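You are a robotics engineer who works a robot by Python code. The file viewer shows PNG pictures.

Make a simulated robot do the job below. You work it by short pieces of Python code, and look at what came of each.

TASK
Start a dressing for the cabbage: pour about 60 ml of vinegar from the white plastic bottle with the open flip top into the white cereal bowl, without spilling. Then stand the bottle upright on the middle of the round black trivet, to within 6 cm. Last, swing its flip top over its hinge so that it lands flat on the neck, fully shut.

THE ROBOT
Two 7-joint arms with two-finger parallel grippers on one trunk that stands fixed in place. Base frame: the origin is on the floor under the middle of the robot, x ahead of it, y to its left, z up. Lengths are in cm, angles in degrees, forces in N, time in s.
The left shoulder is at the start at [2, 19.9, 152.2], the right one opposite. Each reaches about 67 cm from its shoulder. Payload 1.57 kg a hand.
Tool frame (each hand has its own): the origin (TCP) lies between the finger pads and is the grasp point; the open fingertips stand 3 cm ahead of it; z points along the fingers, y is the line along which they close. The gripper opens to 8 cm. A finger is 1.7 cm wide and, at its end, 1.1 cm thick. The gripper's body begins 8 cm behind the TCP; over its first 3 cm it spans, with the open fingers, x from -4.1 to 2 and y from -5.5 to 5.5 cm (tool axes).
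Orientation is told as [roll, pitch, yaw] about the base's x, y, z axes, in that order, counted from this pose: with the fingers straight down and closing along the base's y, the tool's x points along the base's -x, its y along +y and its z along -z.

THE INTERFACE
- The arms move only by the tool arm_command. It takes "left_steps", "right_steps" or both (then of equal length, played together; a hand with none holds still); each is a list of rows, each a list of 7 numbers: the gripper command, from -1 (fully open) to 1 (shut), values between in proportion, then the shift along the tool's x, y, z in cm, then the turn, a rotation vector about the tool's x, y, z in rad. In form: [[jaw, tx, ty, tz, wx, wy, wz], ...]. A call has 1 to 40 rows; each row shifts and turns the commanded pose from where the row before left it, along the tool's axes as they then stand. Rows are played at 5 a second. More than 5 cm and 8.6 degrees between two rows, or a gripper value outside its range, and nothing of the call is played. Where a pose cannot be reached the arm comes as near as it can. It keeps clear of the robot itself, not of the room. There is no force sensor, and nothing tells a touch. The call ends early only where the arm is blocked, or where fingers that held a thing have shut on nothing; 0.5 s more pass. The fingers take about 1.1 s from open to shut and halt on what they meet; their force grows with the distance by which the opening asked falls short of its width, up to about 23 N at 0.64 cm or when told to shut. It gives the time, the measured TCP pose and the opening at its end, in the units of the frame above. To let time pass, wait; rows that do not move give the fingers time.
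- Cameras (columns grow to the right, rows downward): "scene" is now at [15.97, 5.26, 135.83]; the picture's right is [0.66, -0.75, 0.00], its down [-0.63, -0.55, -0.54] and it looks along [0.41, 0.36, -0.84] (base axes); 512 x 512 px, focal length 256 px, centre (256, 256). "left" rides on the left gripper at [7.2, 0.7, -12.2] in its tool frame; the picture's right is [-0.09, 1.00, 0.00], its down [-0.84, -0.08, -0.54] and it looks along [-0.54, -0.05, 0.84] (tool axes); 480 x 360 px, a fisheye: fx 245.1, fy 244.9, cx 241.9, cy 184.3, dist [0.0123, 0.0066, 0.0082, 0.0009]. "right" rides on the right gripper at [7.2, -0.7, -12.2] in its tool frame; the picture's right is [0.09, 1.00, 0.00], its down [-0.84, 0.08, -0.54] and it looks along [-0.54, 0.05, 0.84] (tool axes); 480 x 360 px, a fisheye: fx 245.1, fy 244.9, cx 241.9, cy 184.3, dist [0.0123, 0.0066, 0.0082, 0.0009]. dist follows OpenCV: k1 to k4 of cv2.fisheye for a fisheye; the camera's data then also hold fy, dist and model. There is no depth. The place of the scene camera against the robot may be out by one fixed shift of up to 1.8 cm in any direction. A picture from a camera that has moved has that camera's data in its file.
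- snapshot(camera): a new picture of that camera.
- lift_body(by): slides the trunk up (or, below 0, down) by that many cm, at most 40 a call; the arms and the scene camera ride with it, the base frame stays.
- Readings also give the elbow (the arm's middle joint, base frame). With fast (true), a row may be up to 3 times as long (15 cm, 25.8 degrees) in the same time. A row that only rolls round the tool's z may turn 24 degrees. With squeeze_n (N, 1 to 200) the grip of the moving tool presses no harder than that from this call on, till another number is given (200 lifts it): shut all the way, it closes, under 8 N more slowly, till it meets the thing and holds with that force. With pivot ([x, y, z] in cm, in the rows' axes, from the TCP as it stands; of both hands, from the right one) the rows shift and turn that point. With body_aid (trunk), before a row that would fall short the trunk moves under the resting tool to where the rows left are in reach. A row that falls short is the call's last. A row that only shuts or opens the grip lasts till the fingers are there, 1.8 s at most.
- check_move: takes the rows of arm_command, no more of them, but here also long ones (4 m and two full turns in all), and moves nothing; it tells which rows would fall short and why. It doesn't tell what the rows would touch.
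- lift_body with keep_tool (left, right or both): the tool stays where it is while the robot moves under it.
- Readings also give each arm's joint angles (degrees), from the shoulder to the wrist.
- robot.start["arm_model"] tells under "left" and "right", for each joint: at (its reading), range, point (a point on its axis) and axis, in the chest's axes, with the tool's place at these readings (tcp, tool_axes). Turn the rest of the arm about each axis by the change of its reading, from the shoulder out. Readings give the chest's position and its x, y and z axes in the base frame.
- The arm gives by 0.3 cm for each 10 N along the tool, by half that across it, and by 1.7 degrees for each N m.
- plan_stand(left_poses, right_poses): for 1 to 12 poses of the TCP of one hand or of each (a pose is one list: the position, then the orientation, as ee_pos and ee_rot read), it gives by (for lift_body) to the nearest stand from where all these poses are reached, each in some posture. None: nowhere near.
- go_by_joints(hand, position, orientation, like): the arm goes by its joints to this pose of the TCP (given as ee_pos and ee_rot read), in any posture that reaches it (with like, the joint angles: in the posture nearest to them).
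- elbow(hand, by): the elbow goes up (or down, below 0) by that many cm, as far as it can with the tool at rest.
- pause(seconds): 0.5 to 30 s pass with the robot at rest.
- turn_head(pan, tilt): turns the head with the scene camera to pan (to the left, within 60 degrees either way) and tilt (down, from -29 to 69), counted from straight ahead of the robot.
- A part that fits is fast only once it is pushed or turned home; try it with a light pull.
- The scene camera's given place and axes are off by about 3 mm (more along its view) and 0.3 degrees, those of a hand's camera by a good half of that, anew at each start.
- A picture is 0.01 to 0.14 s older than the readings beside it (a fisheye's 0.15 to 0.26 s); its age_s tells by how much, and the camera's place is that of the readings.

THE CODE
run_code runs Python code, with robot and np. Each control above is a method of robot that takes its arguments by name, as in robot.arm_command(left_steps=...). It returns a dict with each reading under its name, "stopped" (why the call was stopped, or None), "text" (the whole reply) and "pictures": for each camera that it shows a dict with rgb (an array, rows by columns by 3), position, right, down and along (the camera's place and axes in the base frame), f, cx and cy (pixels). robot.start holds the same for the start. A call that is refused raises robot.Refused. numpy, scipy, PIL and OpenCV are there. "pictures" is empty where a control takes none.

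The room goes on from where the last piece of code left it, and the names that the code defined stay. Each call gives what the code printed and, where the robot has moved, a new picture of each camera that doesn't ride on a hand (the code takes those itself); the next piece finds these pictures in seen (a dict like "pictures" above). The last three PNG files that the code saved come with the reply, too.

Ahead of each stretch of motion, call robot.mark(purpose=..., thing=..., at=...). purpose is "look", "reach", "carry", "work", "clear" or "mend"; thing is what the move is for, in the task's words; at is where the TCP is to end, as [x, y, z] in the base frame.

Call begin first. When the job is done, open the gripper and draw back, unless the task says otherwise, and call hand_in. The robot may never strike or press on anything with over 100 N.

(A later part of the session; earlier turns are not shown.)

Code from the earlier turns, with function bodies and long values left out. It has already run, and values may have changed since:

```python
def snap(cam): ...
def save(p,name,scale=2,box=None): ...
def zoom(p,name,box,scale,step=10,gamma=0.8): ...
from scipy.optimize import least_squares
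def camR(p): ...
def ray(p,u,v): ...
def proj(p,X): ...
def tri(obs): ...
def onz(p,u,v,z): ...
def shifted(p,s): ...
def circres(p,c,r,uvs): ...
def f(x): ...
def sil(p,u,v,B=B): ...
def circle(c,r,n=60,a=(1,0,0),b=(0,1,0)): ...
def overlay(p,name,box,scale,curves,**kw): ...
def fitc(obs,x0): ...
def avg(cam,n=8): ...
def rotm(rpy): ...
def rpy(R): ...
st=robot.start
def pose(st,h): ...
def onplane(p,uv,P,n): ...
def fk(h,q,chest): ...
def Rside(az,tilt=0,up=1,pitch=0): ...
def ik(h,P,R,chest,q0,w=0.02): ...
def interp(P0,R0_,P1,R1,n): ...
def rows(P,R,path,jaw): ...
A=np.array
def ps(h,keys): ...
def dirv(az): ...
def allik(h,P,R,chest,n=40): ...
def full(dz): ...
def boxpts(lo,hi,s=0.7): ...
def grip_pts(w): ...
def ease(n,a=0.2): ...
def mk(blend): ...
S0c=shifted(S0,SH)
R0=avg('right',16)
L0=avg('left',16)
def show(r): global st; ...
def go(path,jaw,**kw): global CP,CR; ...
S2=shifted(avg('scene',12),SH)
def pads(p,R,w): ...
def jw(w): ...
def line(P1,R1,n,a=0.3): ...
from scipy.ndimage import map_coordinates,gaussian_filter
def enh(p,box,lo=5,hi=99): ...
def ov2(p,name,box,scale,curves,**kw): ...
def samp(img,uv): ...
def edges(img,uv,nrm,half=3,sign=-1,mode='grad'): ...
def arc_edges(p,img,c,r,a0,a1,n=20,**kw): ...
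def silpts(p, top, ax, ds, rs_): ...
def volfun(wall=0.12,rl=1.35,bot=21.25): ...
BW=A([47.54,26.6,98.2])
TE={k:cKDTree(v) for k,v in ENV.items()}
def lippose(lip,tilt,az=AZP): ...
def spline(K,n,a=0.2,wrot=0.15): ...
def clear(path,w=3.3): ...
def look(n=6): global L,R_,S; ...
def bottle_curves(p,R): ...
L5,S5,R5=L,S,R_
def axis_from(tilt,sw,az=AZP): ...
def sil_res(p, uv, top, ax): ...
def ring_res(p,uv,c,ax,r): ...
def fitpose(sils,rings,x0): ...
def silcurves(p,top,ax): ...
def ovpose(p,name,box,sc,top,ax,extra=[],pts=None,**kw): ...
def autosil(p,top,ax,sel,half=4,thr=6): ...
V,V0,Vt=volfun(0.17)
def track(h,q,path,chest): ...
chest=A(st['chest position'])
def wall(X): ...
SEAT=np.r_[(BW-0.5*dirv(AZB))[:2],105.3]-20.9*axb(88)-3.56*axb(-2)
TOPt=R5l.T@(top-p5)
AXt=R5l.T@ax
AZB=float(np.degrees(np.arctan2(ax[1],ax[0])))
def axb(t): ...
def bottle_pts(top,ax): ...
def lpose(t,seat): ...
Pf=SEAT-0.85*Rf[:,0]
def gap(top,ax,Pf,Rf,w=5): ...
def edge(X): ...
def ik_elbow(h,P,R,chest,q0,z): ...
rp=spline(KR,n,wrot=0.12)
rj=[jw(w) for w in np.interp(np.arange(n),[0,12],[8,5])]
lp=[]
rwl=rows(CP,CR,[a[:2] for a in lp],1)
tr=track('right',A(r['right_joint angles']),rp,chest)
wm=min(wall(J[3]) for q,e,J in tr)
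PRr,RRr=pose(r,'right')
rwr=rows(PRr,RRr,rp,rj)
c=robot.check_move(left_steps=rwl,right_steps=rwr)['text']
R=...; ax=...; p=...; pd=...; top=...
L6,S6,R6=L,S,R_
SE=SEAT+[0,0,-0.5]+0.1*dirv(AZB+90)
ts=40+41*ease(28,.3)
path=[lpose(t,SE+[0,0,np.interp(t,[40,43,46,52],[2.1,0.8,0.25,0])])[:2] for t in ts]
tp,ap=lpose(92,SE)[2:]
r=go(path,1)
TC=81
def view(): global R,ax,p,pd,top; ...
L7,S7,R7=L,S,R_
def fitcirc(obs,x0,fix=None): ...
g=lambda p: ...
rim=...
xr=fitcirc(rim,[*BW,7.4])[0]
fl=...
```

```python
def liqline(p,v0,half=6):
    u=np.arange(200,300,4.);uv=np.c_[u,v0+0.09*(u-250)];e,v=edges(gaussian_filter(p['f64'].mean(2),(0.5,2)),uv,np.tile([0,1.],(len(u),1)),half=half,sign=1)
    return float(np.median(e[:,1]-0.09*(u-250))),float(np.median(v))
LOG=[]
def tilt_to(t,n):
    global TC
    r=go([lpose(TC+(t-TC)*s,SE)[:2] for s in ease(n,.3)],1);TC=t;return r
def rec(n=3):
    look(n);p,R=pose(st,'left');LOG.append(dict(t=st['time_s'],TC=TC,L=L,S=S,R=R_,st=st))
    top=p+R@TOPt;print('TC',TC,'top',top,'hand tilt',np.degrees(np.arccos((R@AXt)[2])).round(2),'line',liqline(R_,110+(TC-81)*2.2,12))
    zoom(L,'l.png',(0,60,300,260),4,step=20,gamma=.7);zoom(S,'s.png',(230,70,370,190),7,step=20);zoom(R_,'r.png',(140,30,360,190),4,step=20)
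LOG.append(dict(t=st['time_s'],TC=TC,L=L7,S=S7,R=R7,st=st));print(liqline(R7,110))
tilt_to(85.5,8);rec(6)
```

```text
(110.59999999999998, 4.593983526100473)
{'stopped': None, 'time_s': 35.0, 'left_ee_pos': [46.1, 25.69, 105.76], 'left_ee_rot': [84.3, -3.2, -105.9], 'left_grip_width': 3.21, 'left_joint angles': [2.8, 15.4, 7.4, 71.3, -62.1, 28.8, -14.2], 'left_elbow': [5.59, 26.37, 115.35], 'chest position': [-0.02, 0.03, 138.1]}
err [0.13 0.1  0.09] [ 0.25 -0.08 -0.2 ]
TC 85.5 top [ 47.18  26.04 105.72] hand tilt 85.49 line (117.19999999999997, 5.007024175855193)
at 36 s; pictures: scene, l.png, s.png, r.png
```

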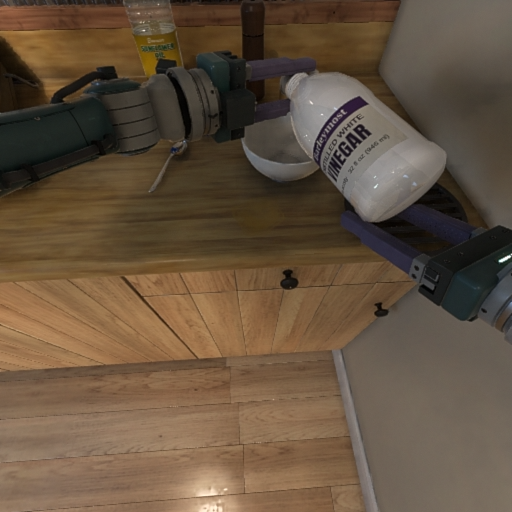

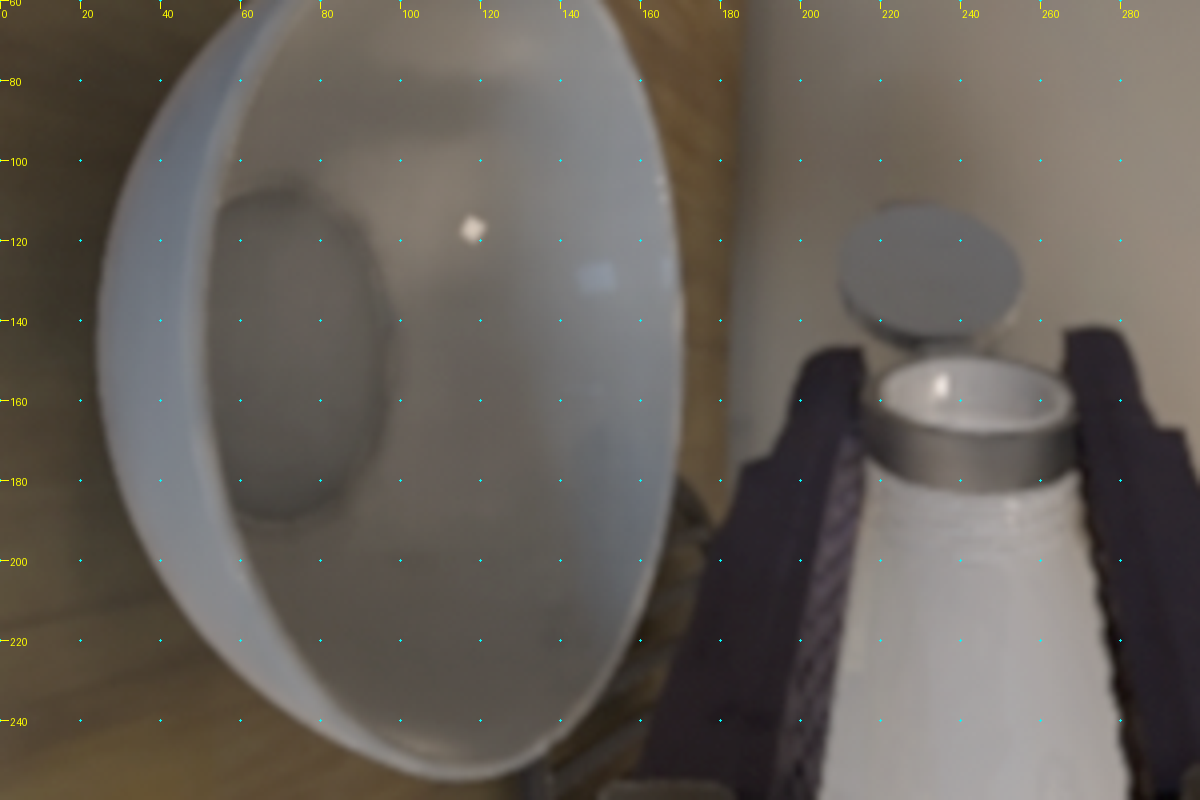

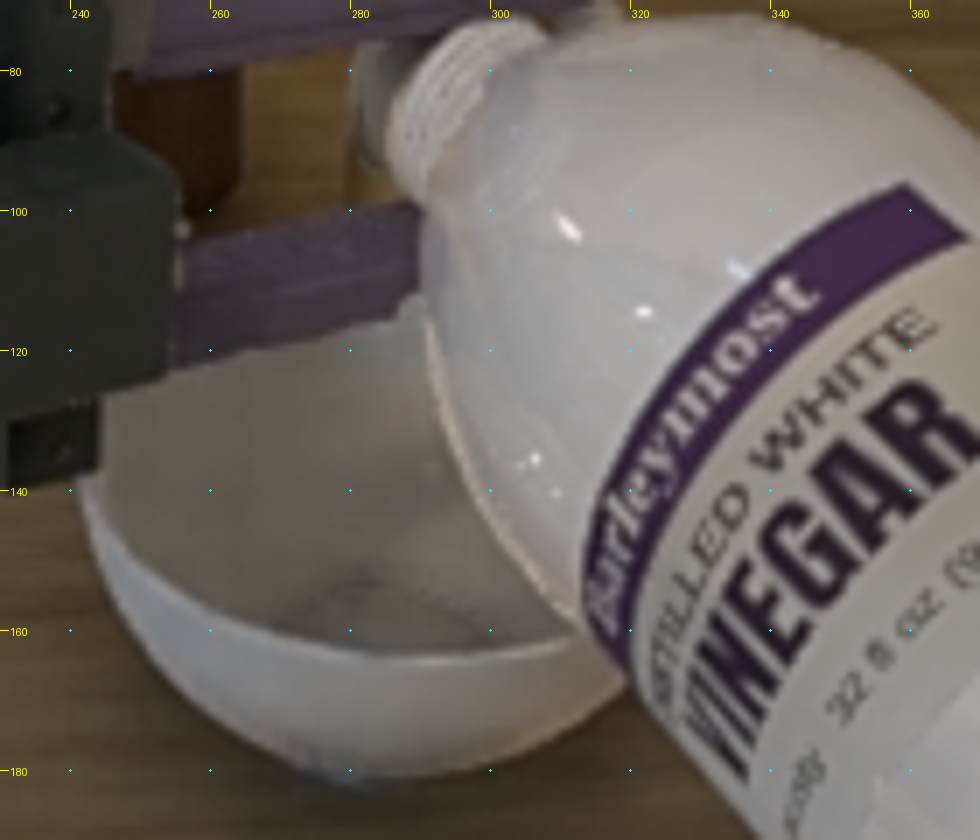

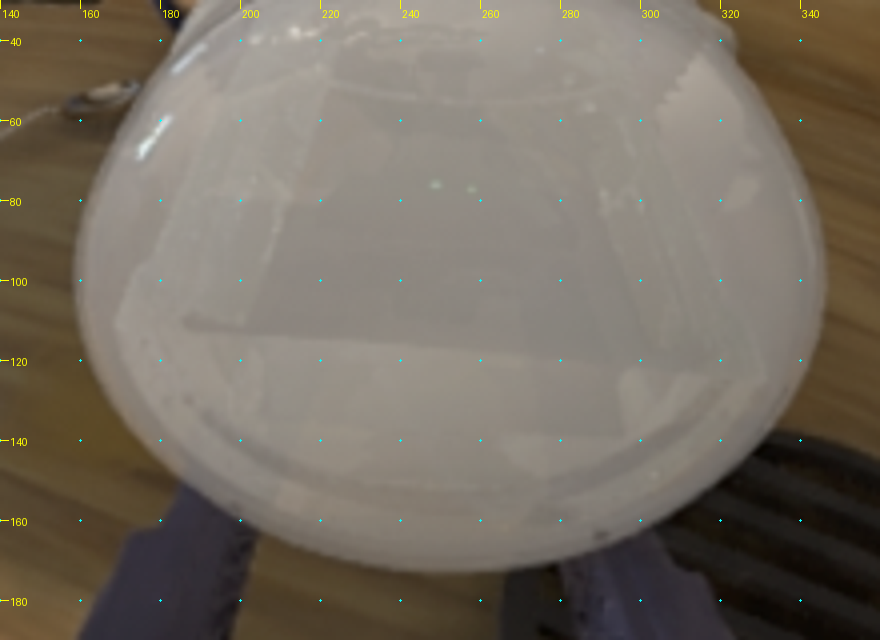

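```python
def collar(p):
    u=A([222.,230,244,258,265]);v=A([177.5,180.5,182.3,181,179]);e,_=edges(p['f64'].mean(2),np.c_[u,v],np.tile([0,1.],(5,1)),half=5,sign=1);return e[:,1]
for q in (L5,L6,L7,L): print(collar(q))
tilt_to(87.5,5);rec(4);print(collar(L))
```

```text
[177.5 180.5 182.6 181.4 179.1]
[177.6 180.5 182.6 181.4 179.1]
[178.3 181.4 183.8 182.5 180.2]
[178.3 181.4 183.9 182.5 180.2]
{'stopped': None, 'time_s': 36.9, 'left_ee_pos': [46.11, 25.88, 105.06], 'left_ee_rot': [84.2, -5.1, -105.8], 'left_grip_width': 3.21, 'left_joint angles': [3.9, 14.9, 8.2, 68.3, -60.8, 30.6, -15.0], 'left_elbow': [6.22, 26.46, 115.38], 'chest position': [-0.01, 0.04, 138.1]}
err [0.07 0.14 0.08] [ 0.29 -0.25 -0.1 ]
TC 87.5 top [ 47.19  26.23 105.  ] hand tilt 87.39 line (119.79999999999997, 5.3348945836042105)
[178.3 181.4 183.7 182.6 180.1]
at 37 s; pictures: scene, l.png, s.png, r.png
```

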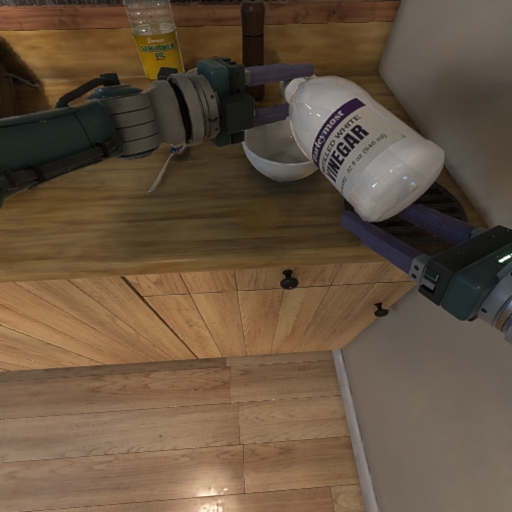

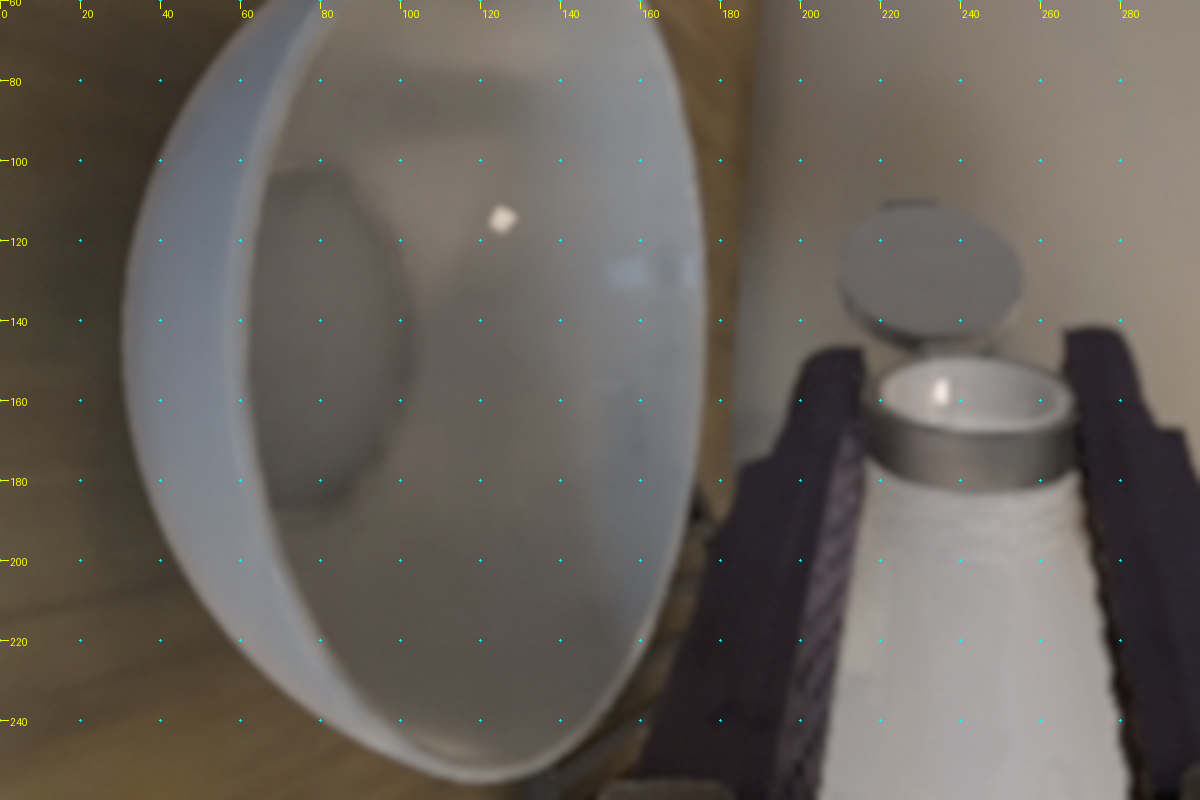

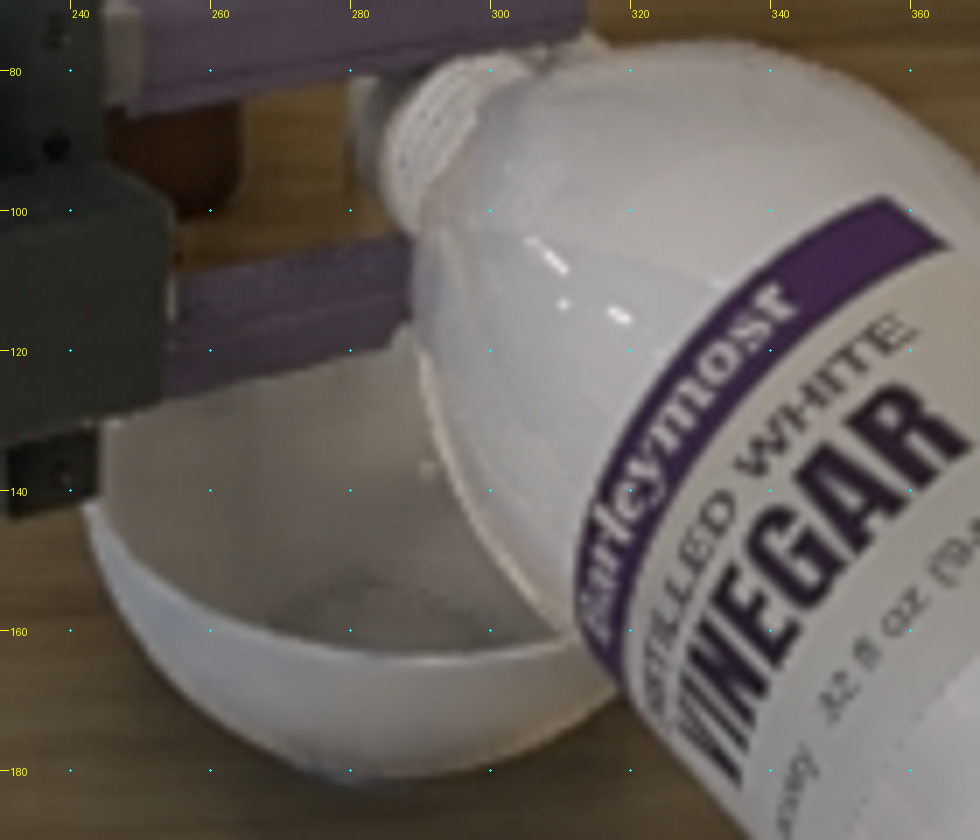

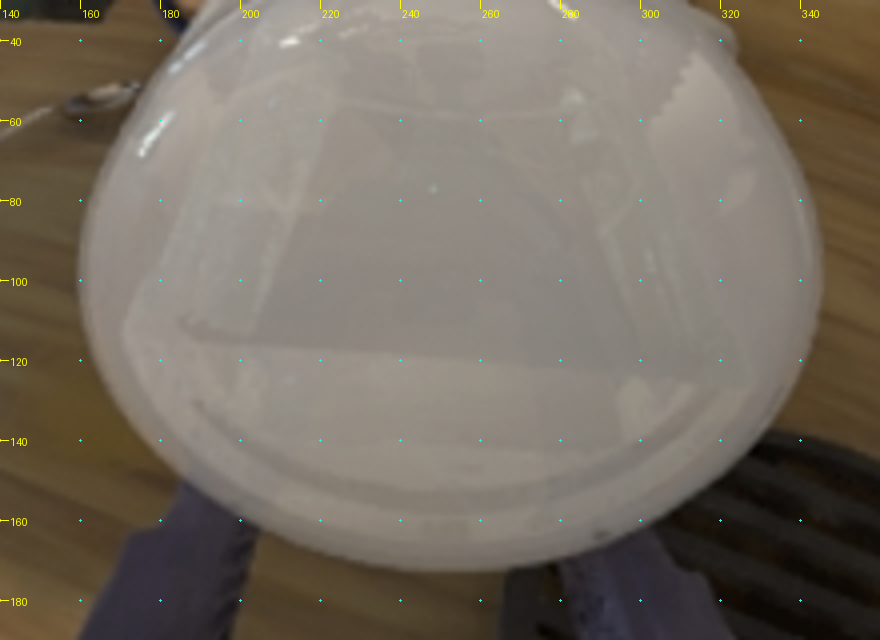

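```python
tilt_to(89,4);rec(1);print(collar(L))
```

```text
{'stopped': None, 'time_s': 38.6, 'left_ee_pos': [46.07, 25.95, 104.35], 'left_ee_rot': [83.9, -6.9, -105.9], 'left_grip_width': 3.21, 'left_joint angles': [4.6, 14.6, 8.6, 66.0, -59.8, 31.8, -15.2], 'left_elbow': [6.6, 26.3, 115.4], 'chest position': [-0.02, 0.03, 138.1]}
err [-0.01  0.1  -0.1 ] [ 0.02 -0.06 -0.23]
TC 89 top [ 47.15  26.29 104.27] hand tilt 89.21 line (123.59999999999995, 4.751877363031923)
[178.2 181.6 183.8 182.5 180.3]
at 39 s; pictures: scene, l.png, s.png, r.png
```

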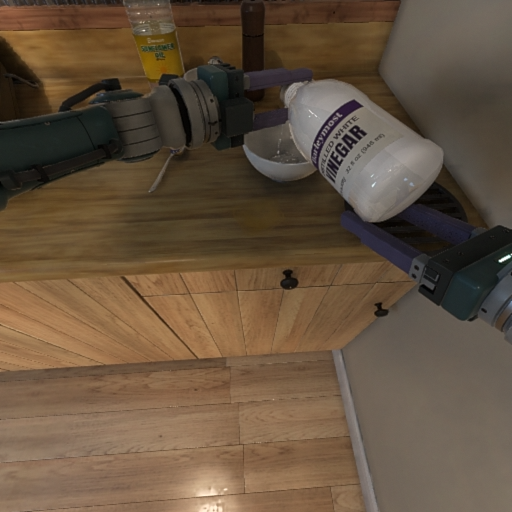

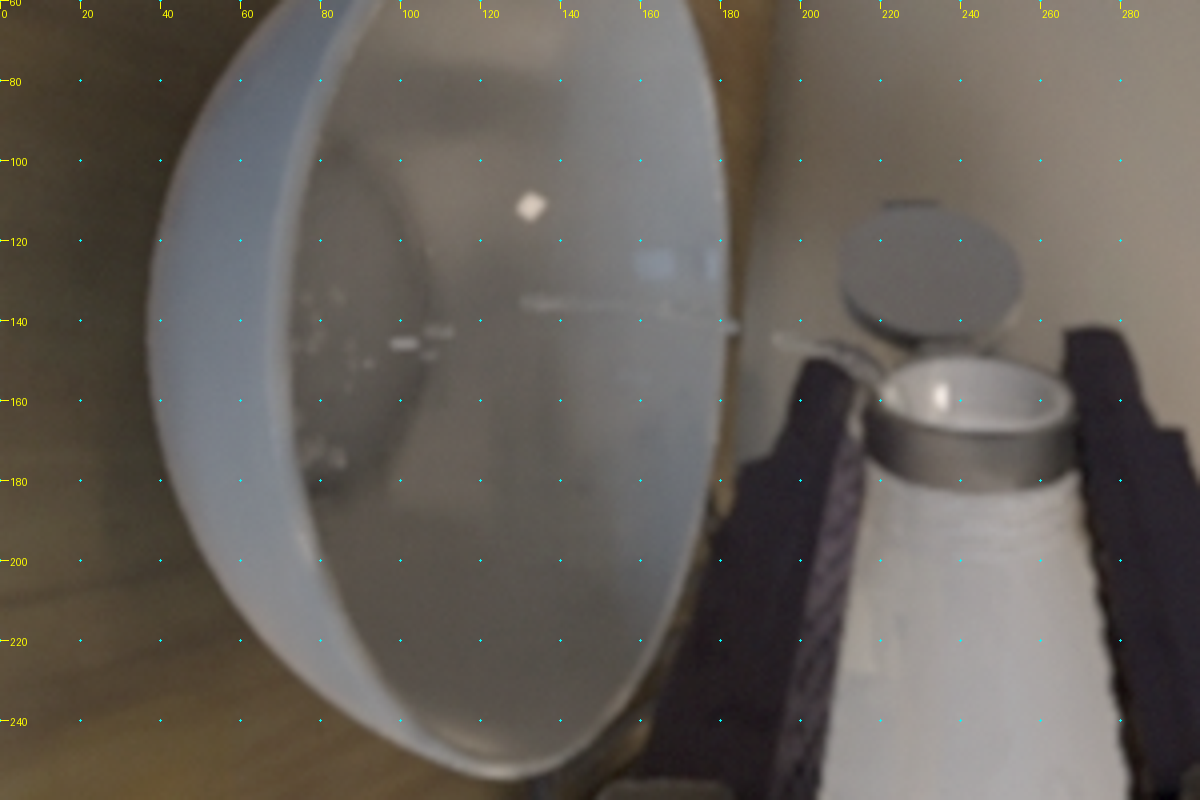

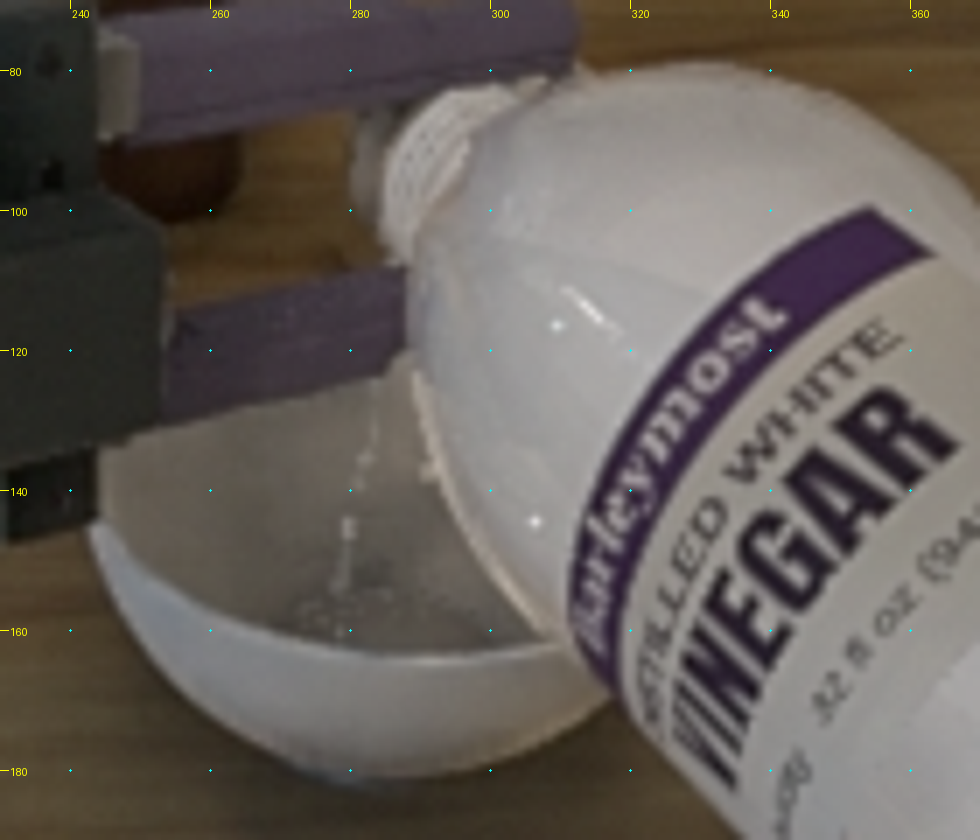

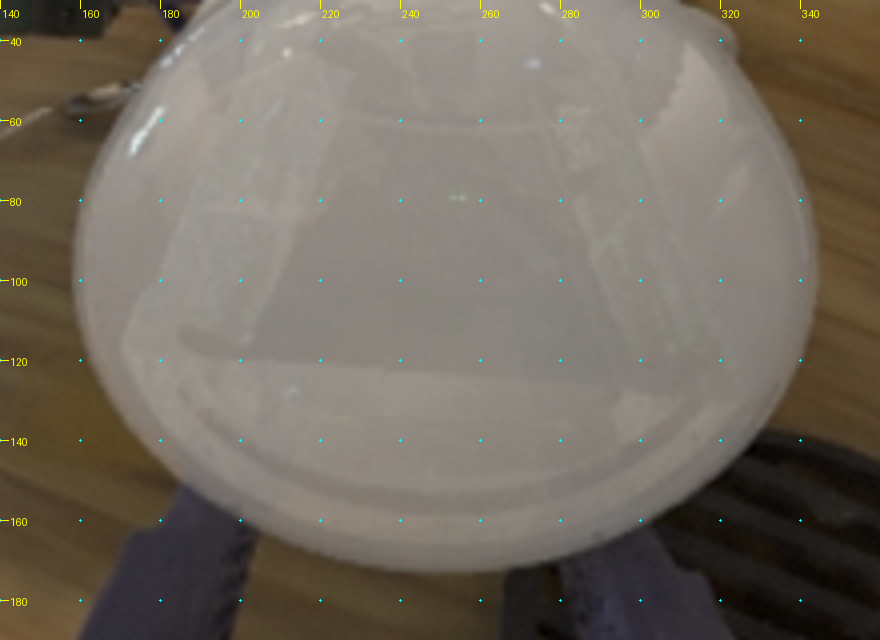

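```python
st=robot.pause(seconds=0.5);print(st['time_s']);rec(1)
```

```text
42.9
TC 89 top [ 47.14  26.3  104.3 ] hand tilt 89.21 line (125.79999999999994, 4.461962593522713)
at 43 s; pictures: scene, l.png, s.png, r.png
```

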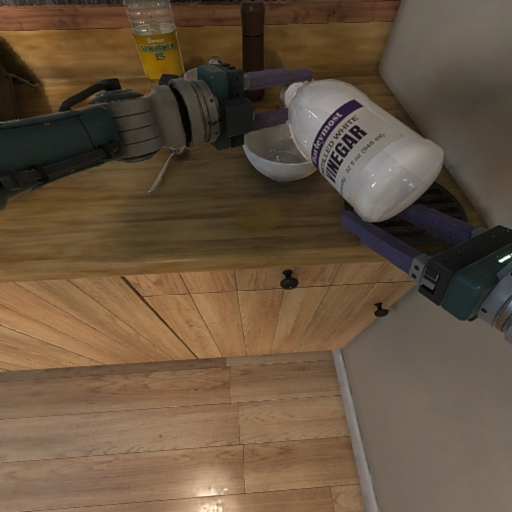

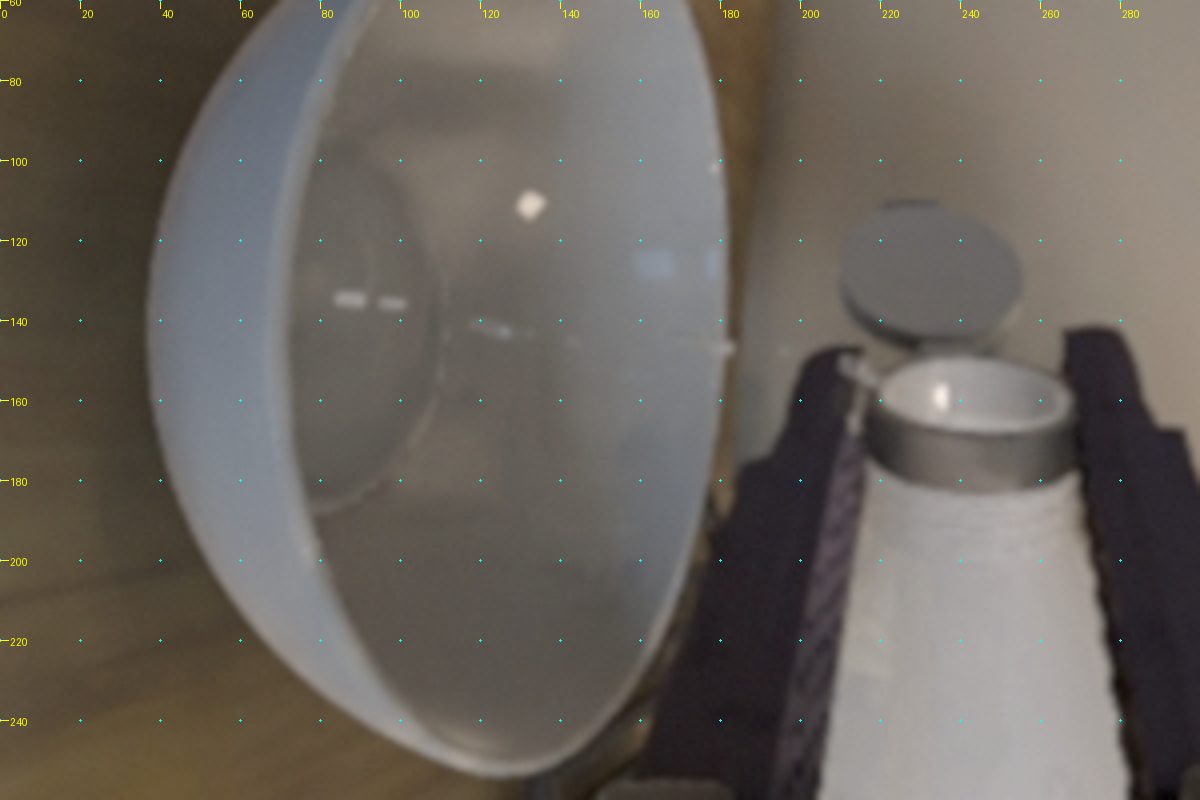

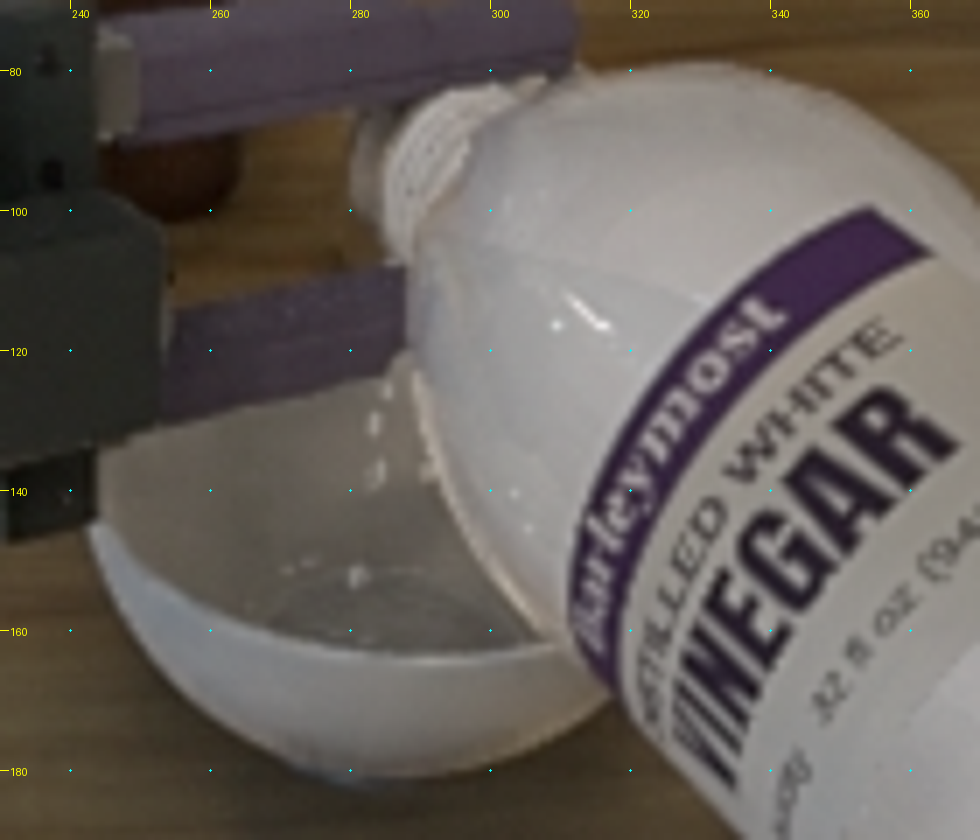

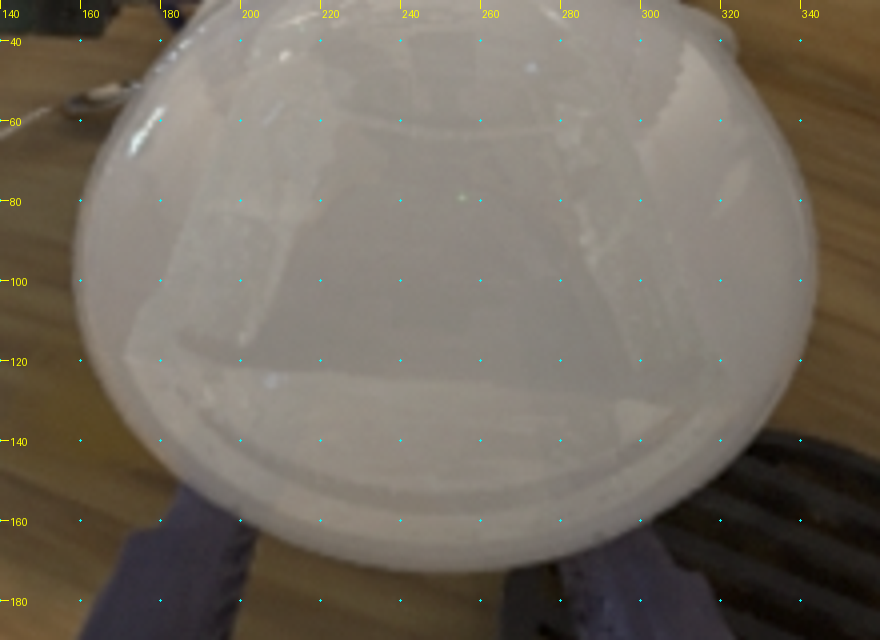

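```python
from scipy.optimize import brentq
def predline(t,vol):
    _,_,tp,a=lpose(t,SE);h=brentq(lambda h:V(t,h)-vol,-3,3);zl=tp[2]-1.35*np.sin(np.radians(t))+h
    c=tp-21.25*a;u=axb(t-90);X=c+u*(zl-c[2])/u[2];uv=proj(R7,X)[0];return uv[1]-0.09*(uv[0]-250),h
for t in (81.1,85.5,87.4,89.3): print(t,np.round([predline(t,V0-dv) for dv in (0,30,60)],2).tolist())
rec(4)
def pool(p,z0,r0,a0,a1,half=4,**kw):
    e,v=arc_edges(p,p['f64'].mean(2),[*xr[:2],z0],r0,a0,a1,half=half,**kw);return e
ov2(L,'l.png',(60,70,150,210),8,[(circle([47.85,26.65,92.4],3.25),'red')]);ov2(S,'s.png',(250,130,320,170),14,[(circle([47.85,26.65,92.4],3.25),'red')])
```

```text
81.1 [[121.59, -1.25], [125.11, -1.47], [128.59, -1.7]]
85.5 [[126.83, -0.27], [130.19, -0.48], [133.52, -0.7]]
87.4 [[129.6, 0.14], [132.86, -0.07], [136.14, -0.28]]
89.3 [[132.71, 0.54], [135.88, 0.34], [139.05, 0.13]]
TC 89 top [ 47.14  26.3  104.3 ] hand tilt 89.21 line (126.29999999999995, 4.617089145940511)
at 48 s; pictures: r.png, l.png, s.png
```

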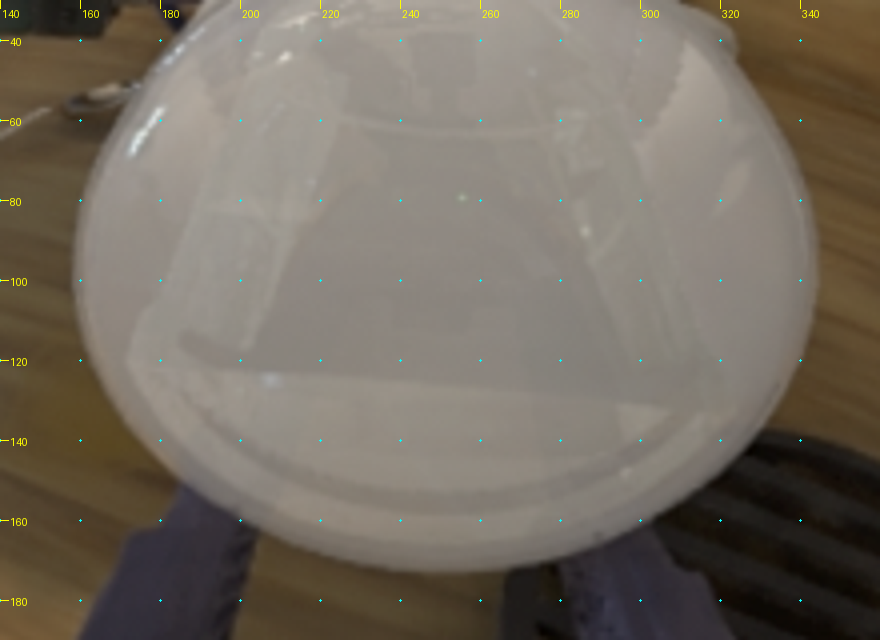

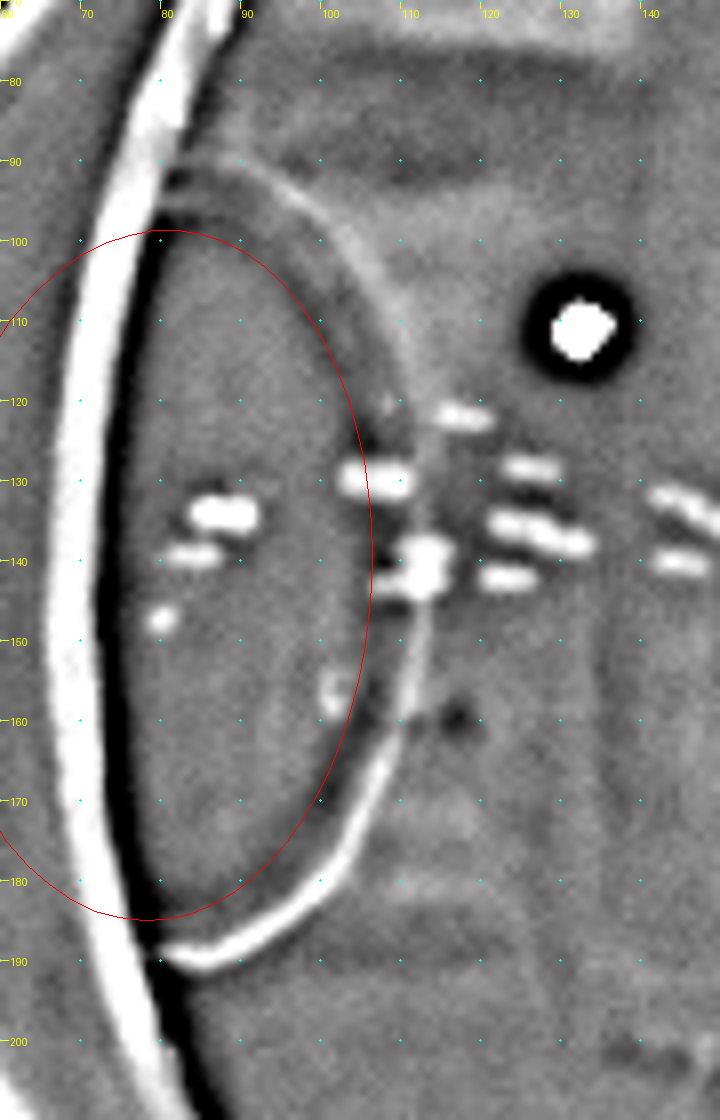

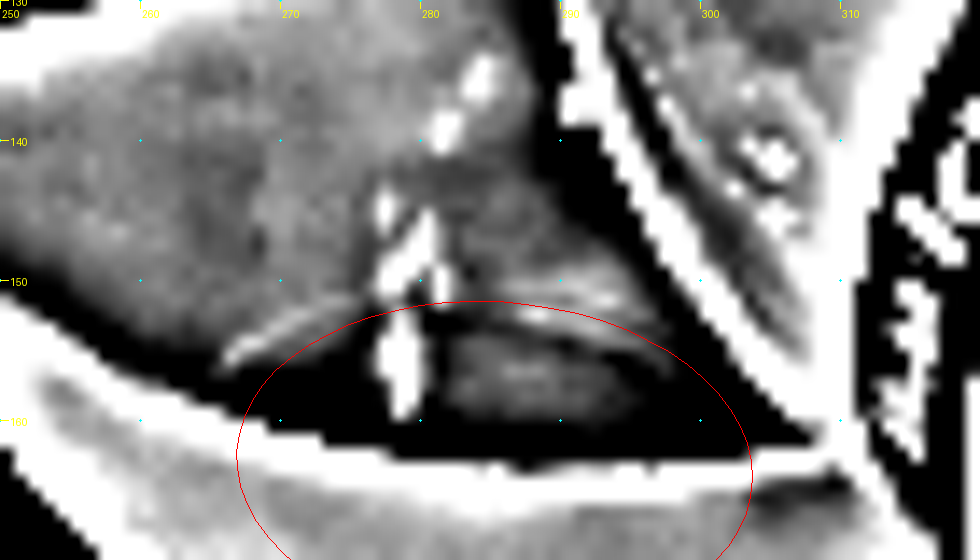

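```python
tilt_to(89.65,3);rec(1);st=robot.pause(seconds=2.0);rec(2)
ov2(L,'r.png',(60,60,160,220),7,[])
```

```text
{'stopped': None, 'time_s': 52.4, 'left_ee_pos': [45.96, 26.02, 104.28], 'left_ee_rot': [83.7, -7.4, -105.9], 'left_grip_width': 3.21, 'left_joint angles': [4.9, 14.7, 8.6, 65.2, -59.6, 32.2, -15.1], 'left_elbow': [6.63, 26.48, 115.67], 'chest position': [-0.02, 0.03, 138.1]}
err [-0.14  0.13  0.05] [ 0.19  0.01 -0.26]
TC 89.65 top [ 47.04  26.36 104.19] hand tilt 89.74 line (128.42999999999998, 4.9773902478915915)
TC 89.65 top [ 47.04  26.37 104.21] hand tilt 89.74 line (129.52999999999997, 5.030582197910817)
at 56 s; pictures: scene, l.png, s.png, r.png
```

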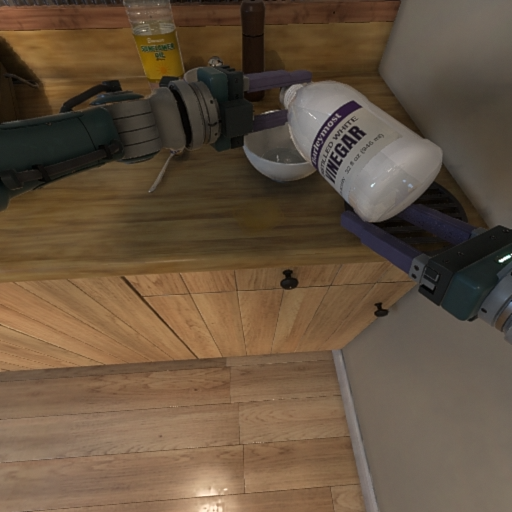

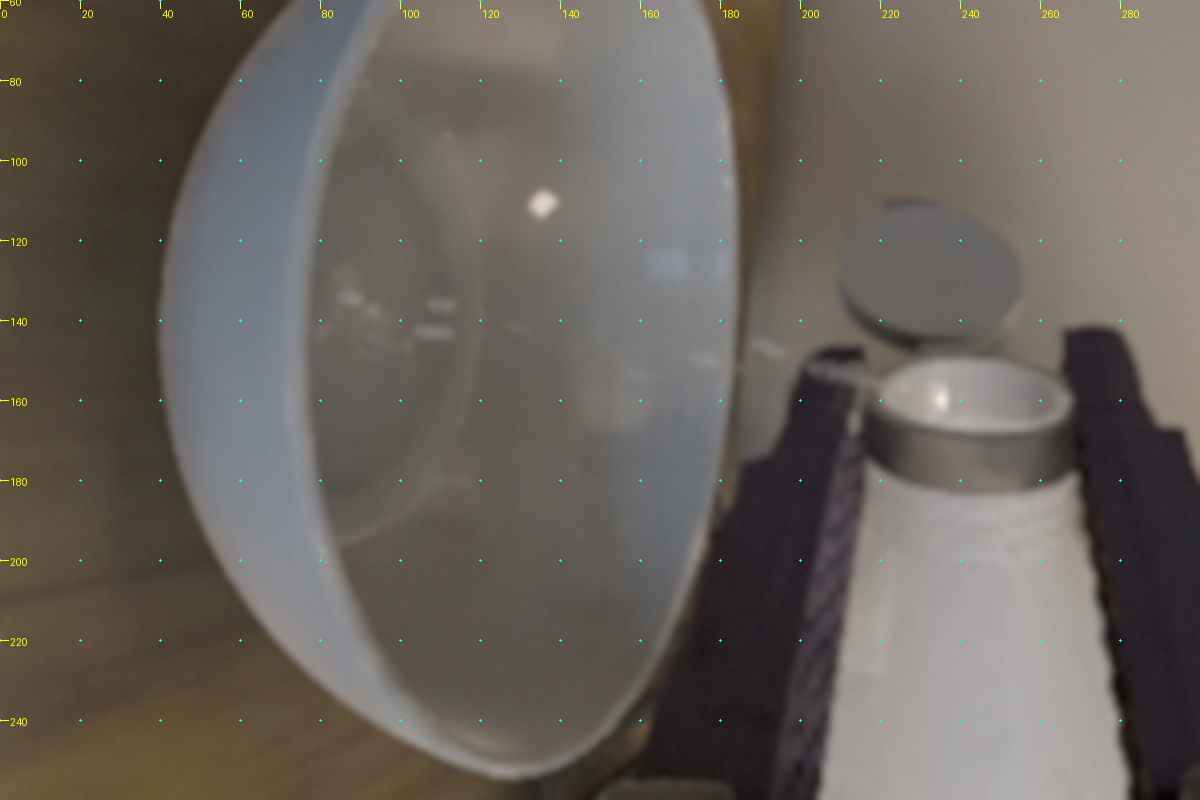

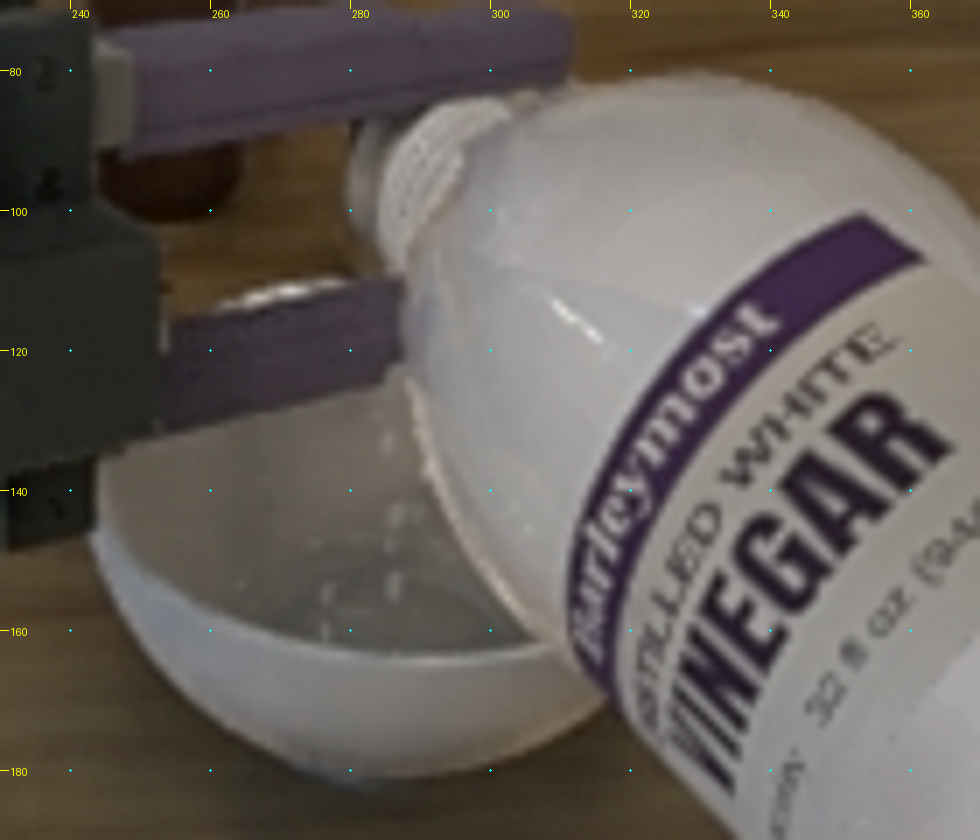

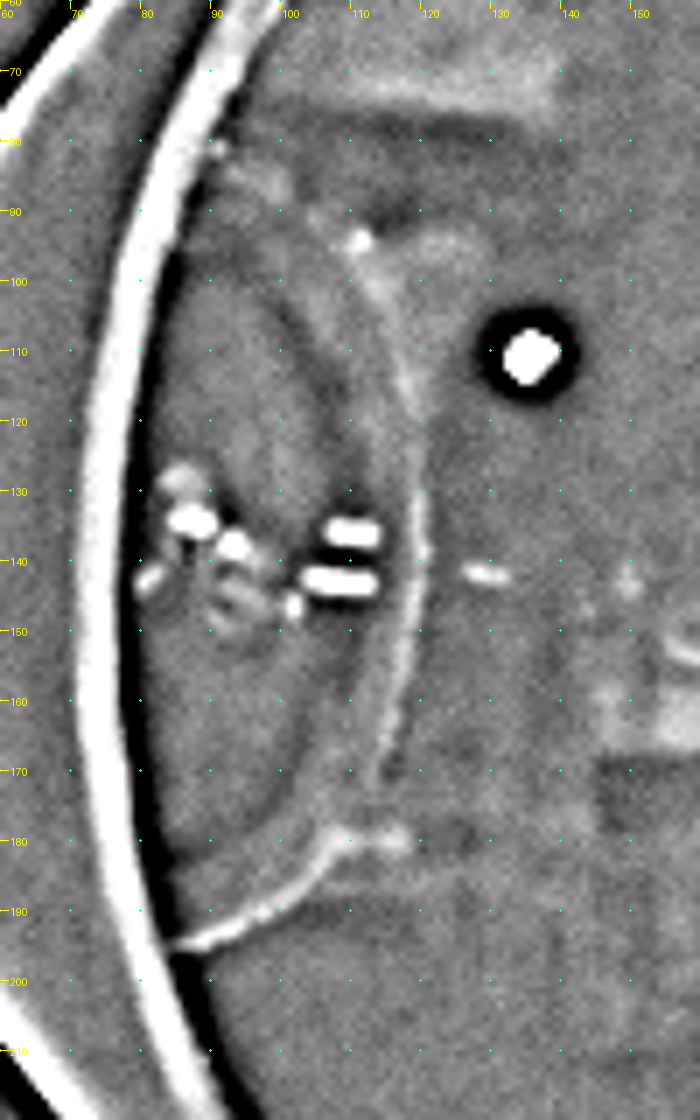

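```python
tilt_to(87.5,4);rec(1)
```

```text
{'stopped': None, 'time_s': 60.9, 'left_ee_pos': [45.93, 25.87, 104.99], 'left_ee_rot': [84.2, -5.4, -106.0], 'left_grip_width': 3.21, 'left_joint angles': [3.7, 15.0, 8.0, 68.5, -60.5, 30.5, -14.8], 'left_elbow': [6.03, 26.43, 115.78], 'chest position': [-0.01, 0.03, 138.1]}
err [-0.11  0.13  0.01] [ 0.   -0.17 -0.3 ]
TC 87.5 top [ 47.01  26.21 104.93] hand tilt 87.69 line (125.29999999999995, 3.9311533959951106)
at 61 s; pictures: scene, l.png, s.png, r.png
```

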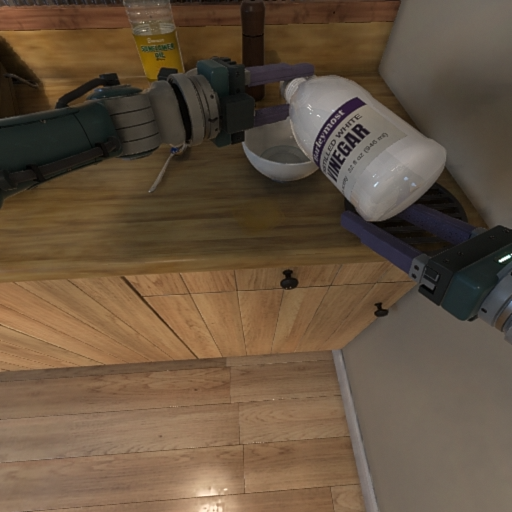

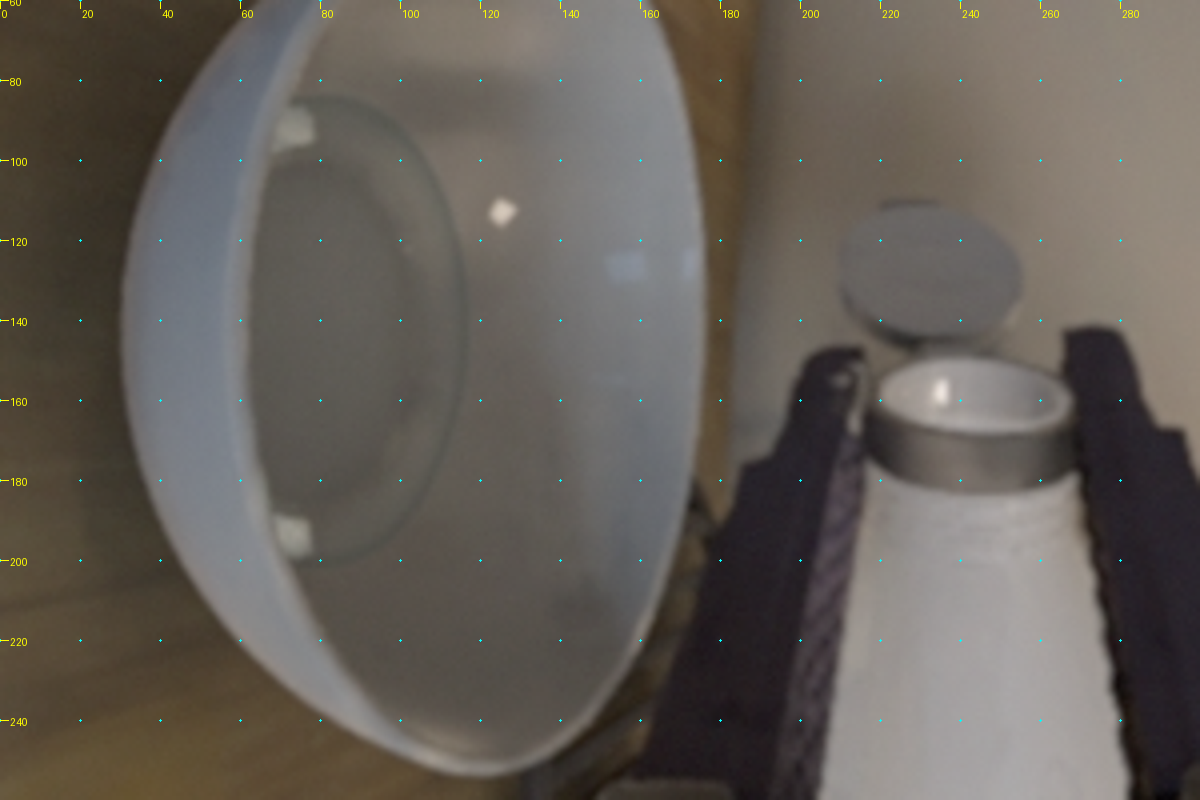

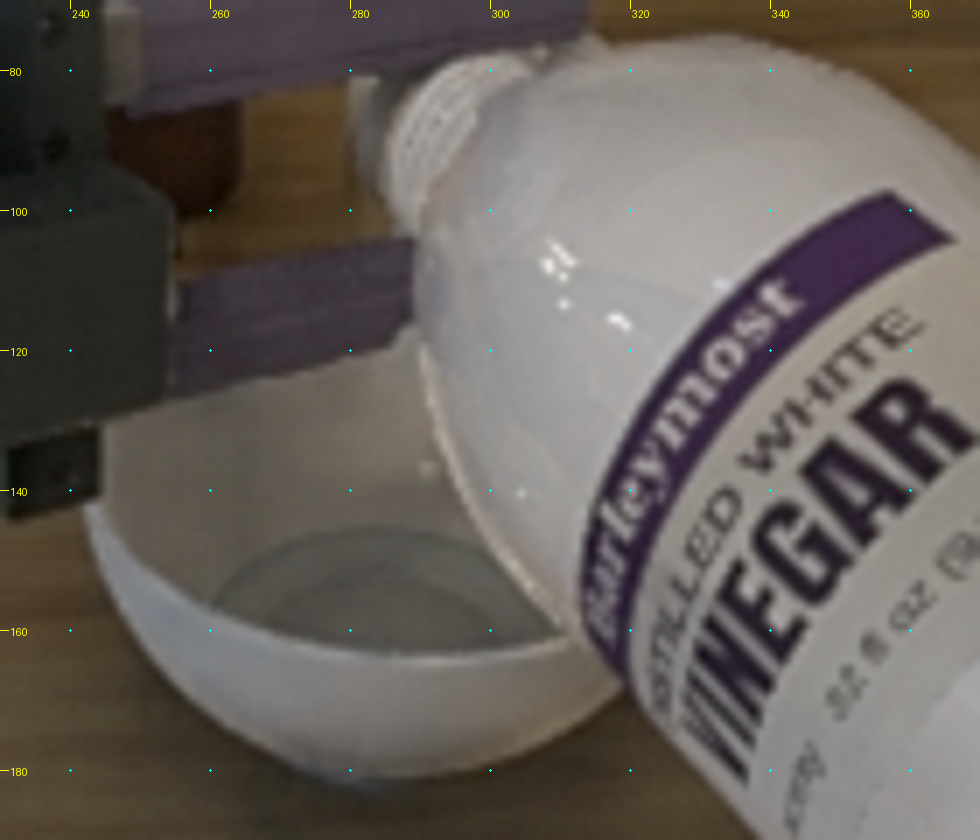

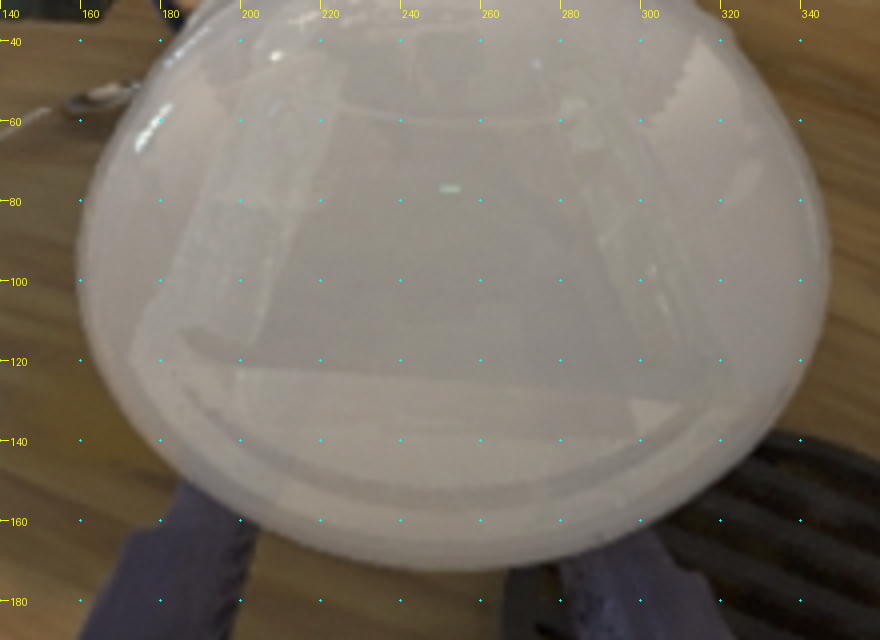

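```python
rec(12)
ov2(L,'l.png',(45,70,145,220),7,[]);ov2(S,'s.png',(250,130,320,170),14,[])
print([(l['t'],l['TC'],l['st']['left_ee_pos'],l['st']['right_ee_pos']) for l in LOG])
```

```text
TC 87.5 top [ 47.01  26.21 104.93] hand tilt 87.69 line (125.09999999999995, 4.084711652347366)
[(32.8, 81, [45.77, 25.37, 107.34], [39.0, 6.7, 100.22]), (35.0, 85.5, [46.1, 25.69, 105.76], [39.01, 6.69, 100.21]), (36.9, 87.5, [46.11, 25.88, 105.06], [39.01, 6.7, 100.22]), (38.6, 89, [46.07, 25.95, 104.35], [39.0, 6.7, 100.22]), (42.9, 89, [46.06, 25.96, 104.38], [39.01, 6.7, 100.22]), (42.9, 89, [46.06, 25.96, 104.38], [39.01, 6.7, 100.22]), (52.4, 89.65, [45.96, 26.02, 104.28], [39.0, 6.7, 100.21]), (55.5, 89.65, [45.97, 26.02, 104.3], [39.01, 6.7, 100.22]), (60.9, 87.5, [45.93, 25.87, 104.99], [39.01, 6.7, 100.22]), (60.9, 87.5, [45.93, 25.87, 104.99], [39.01, 6.7, 100.22])]
at 62 s; pictures: r.png, l.png, s.png
```

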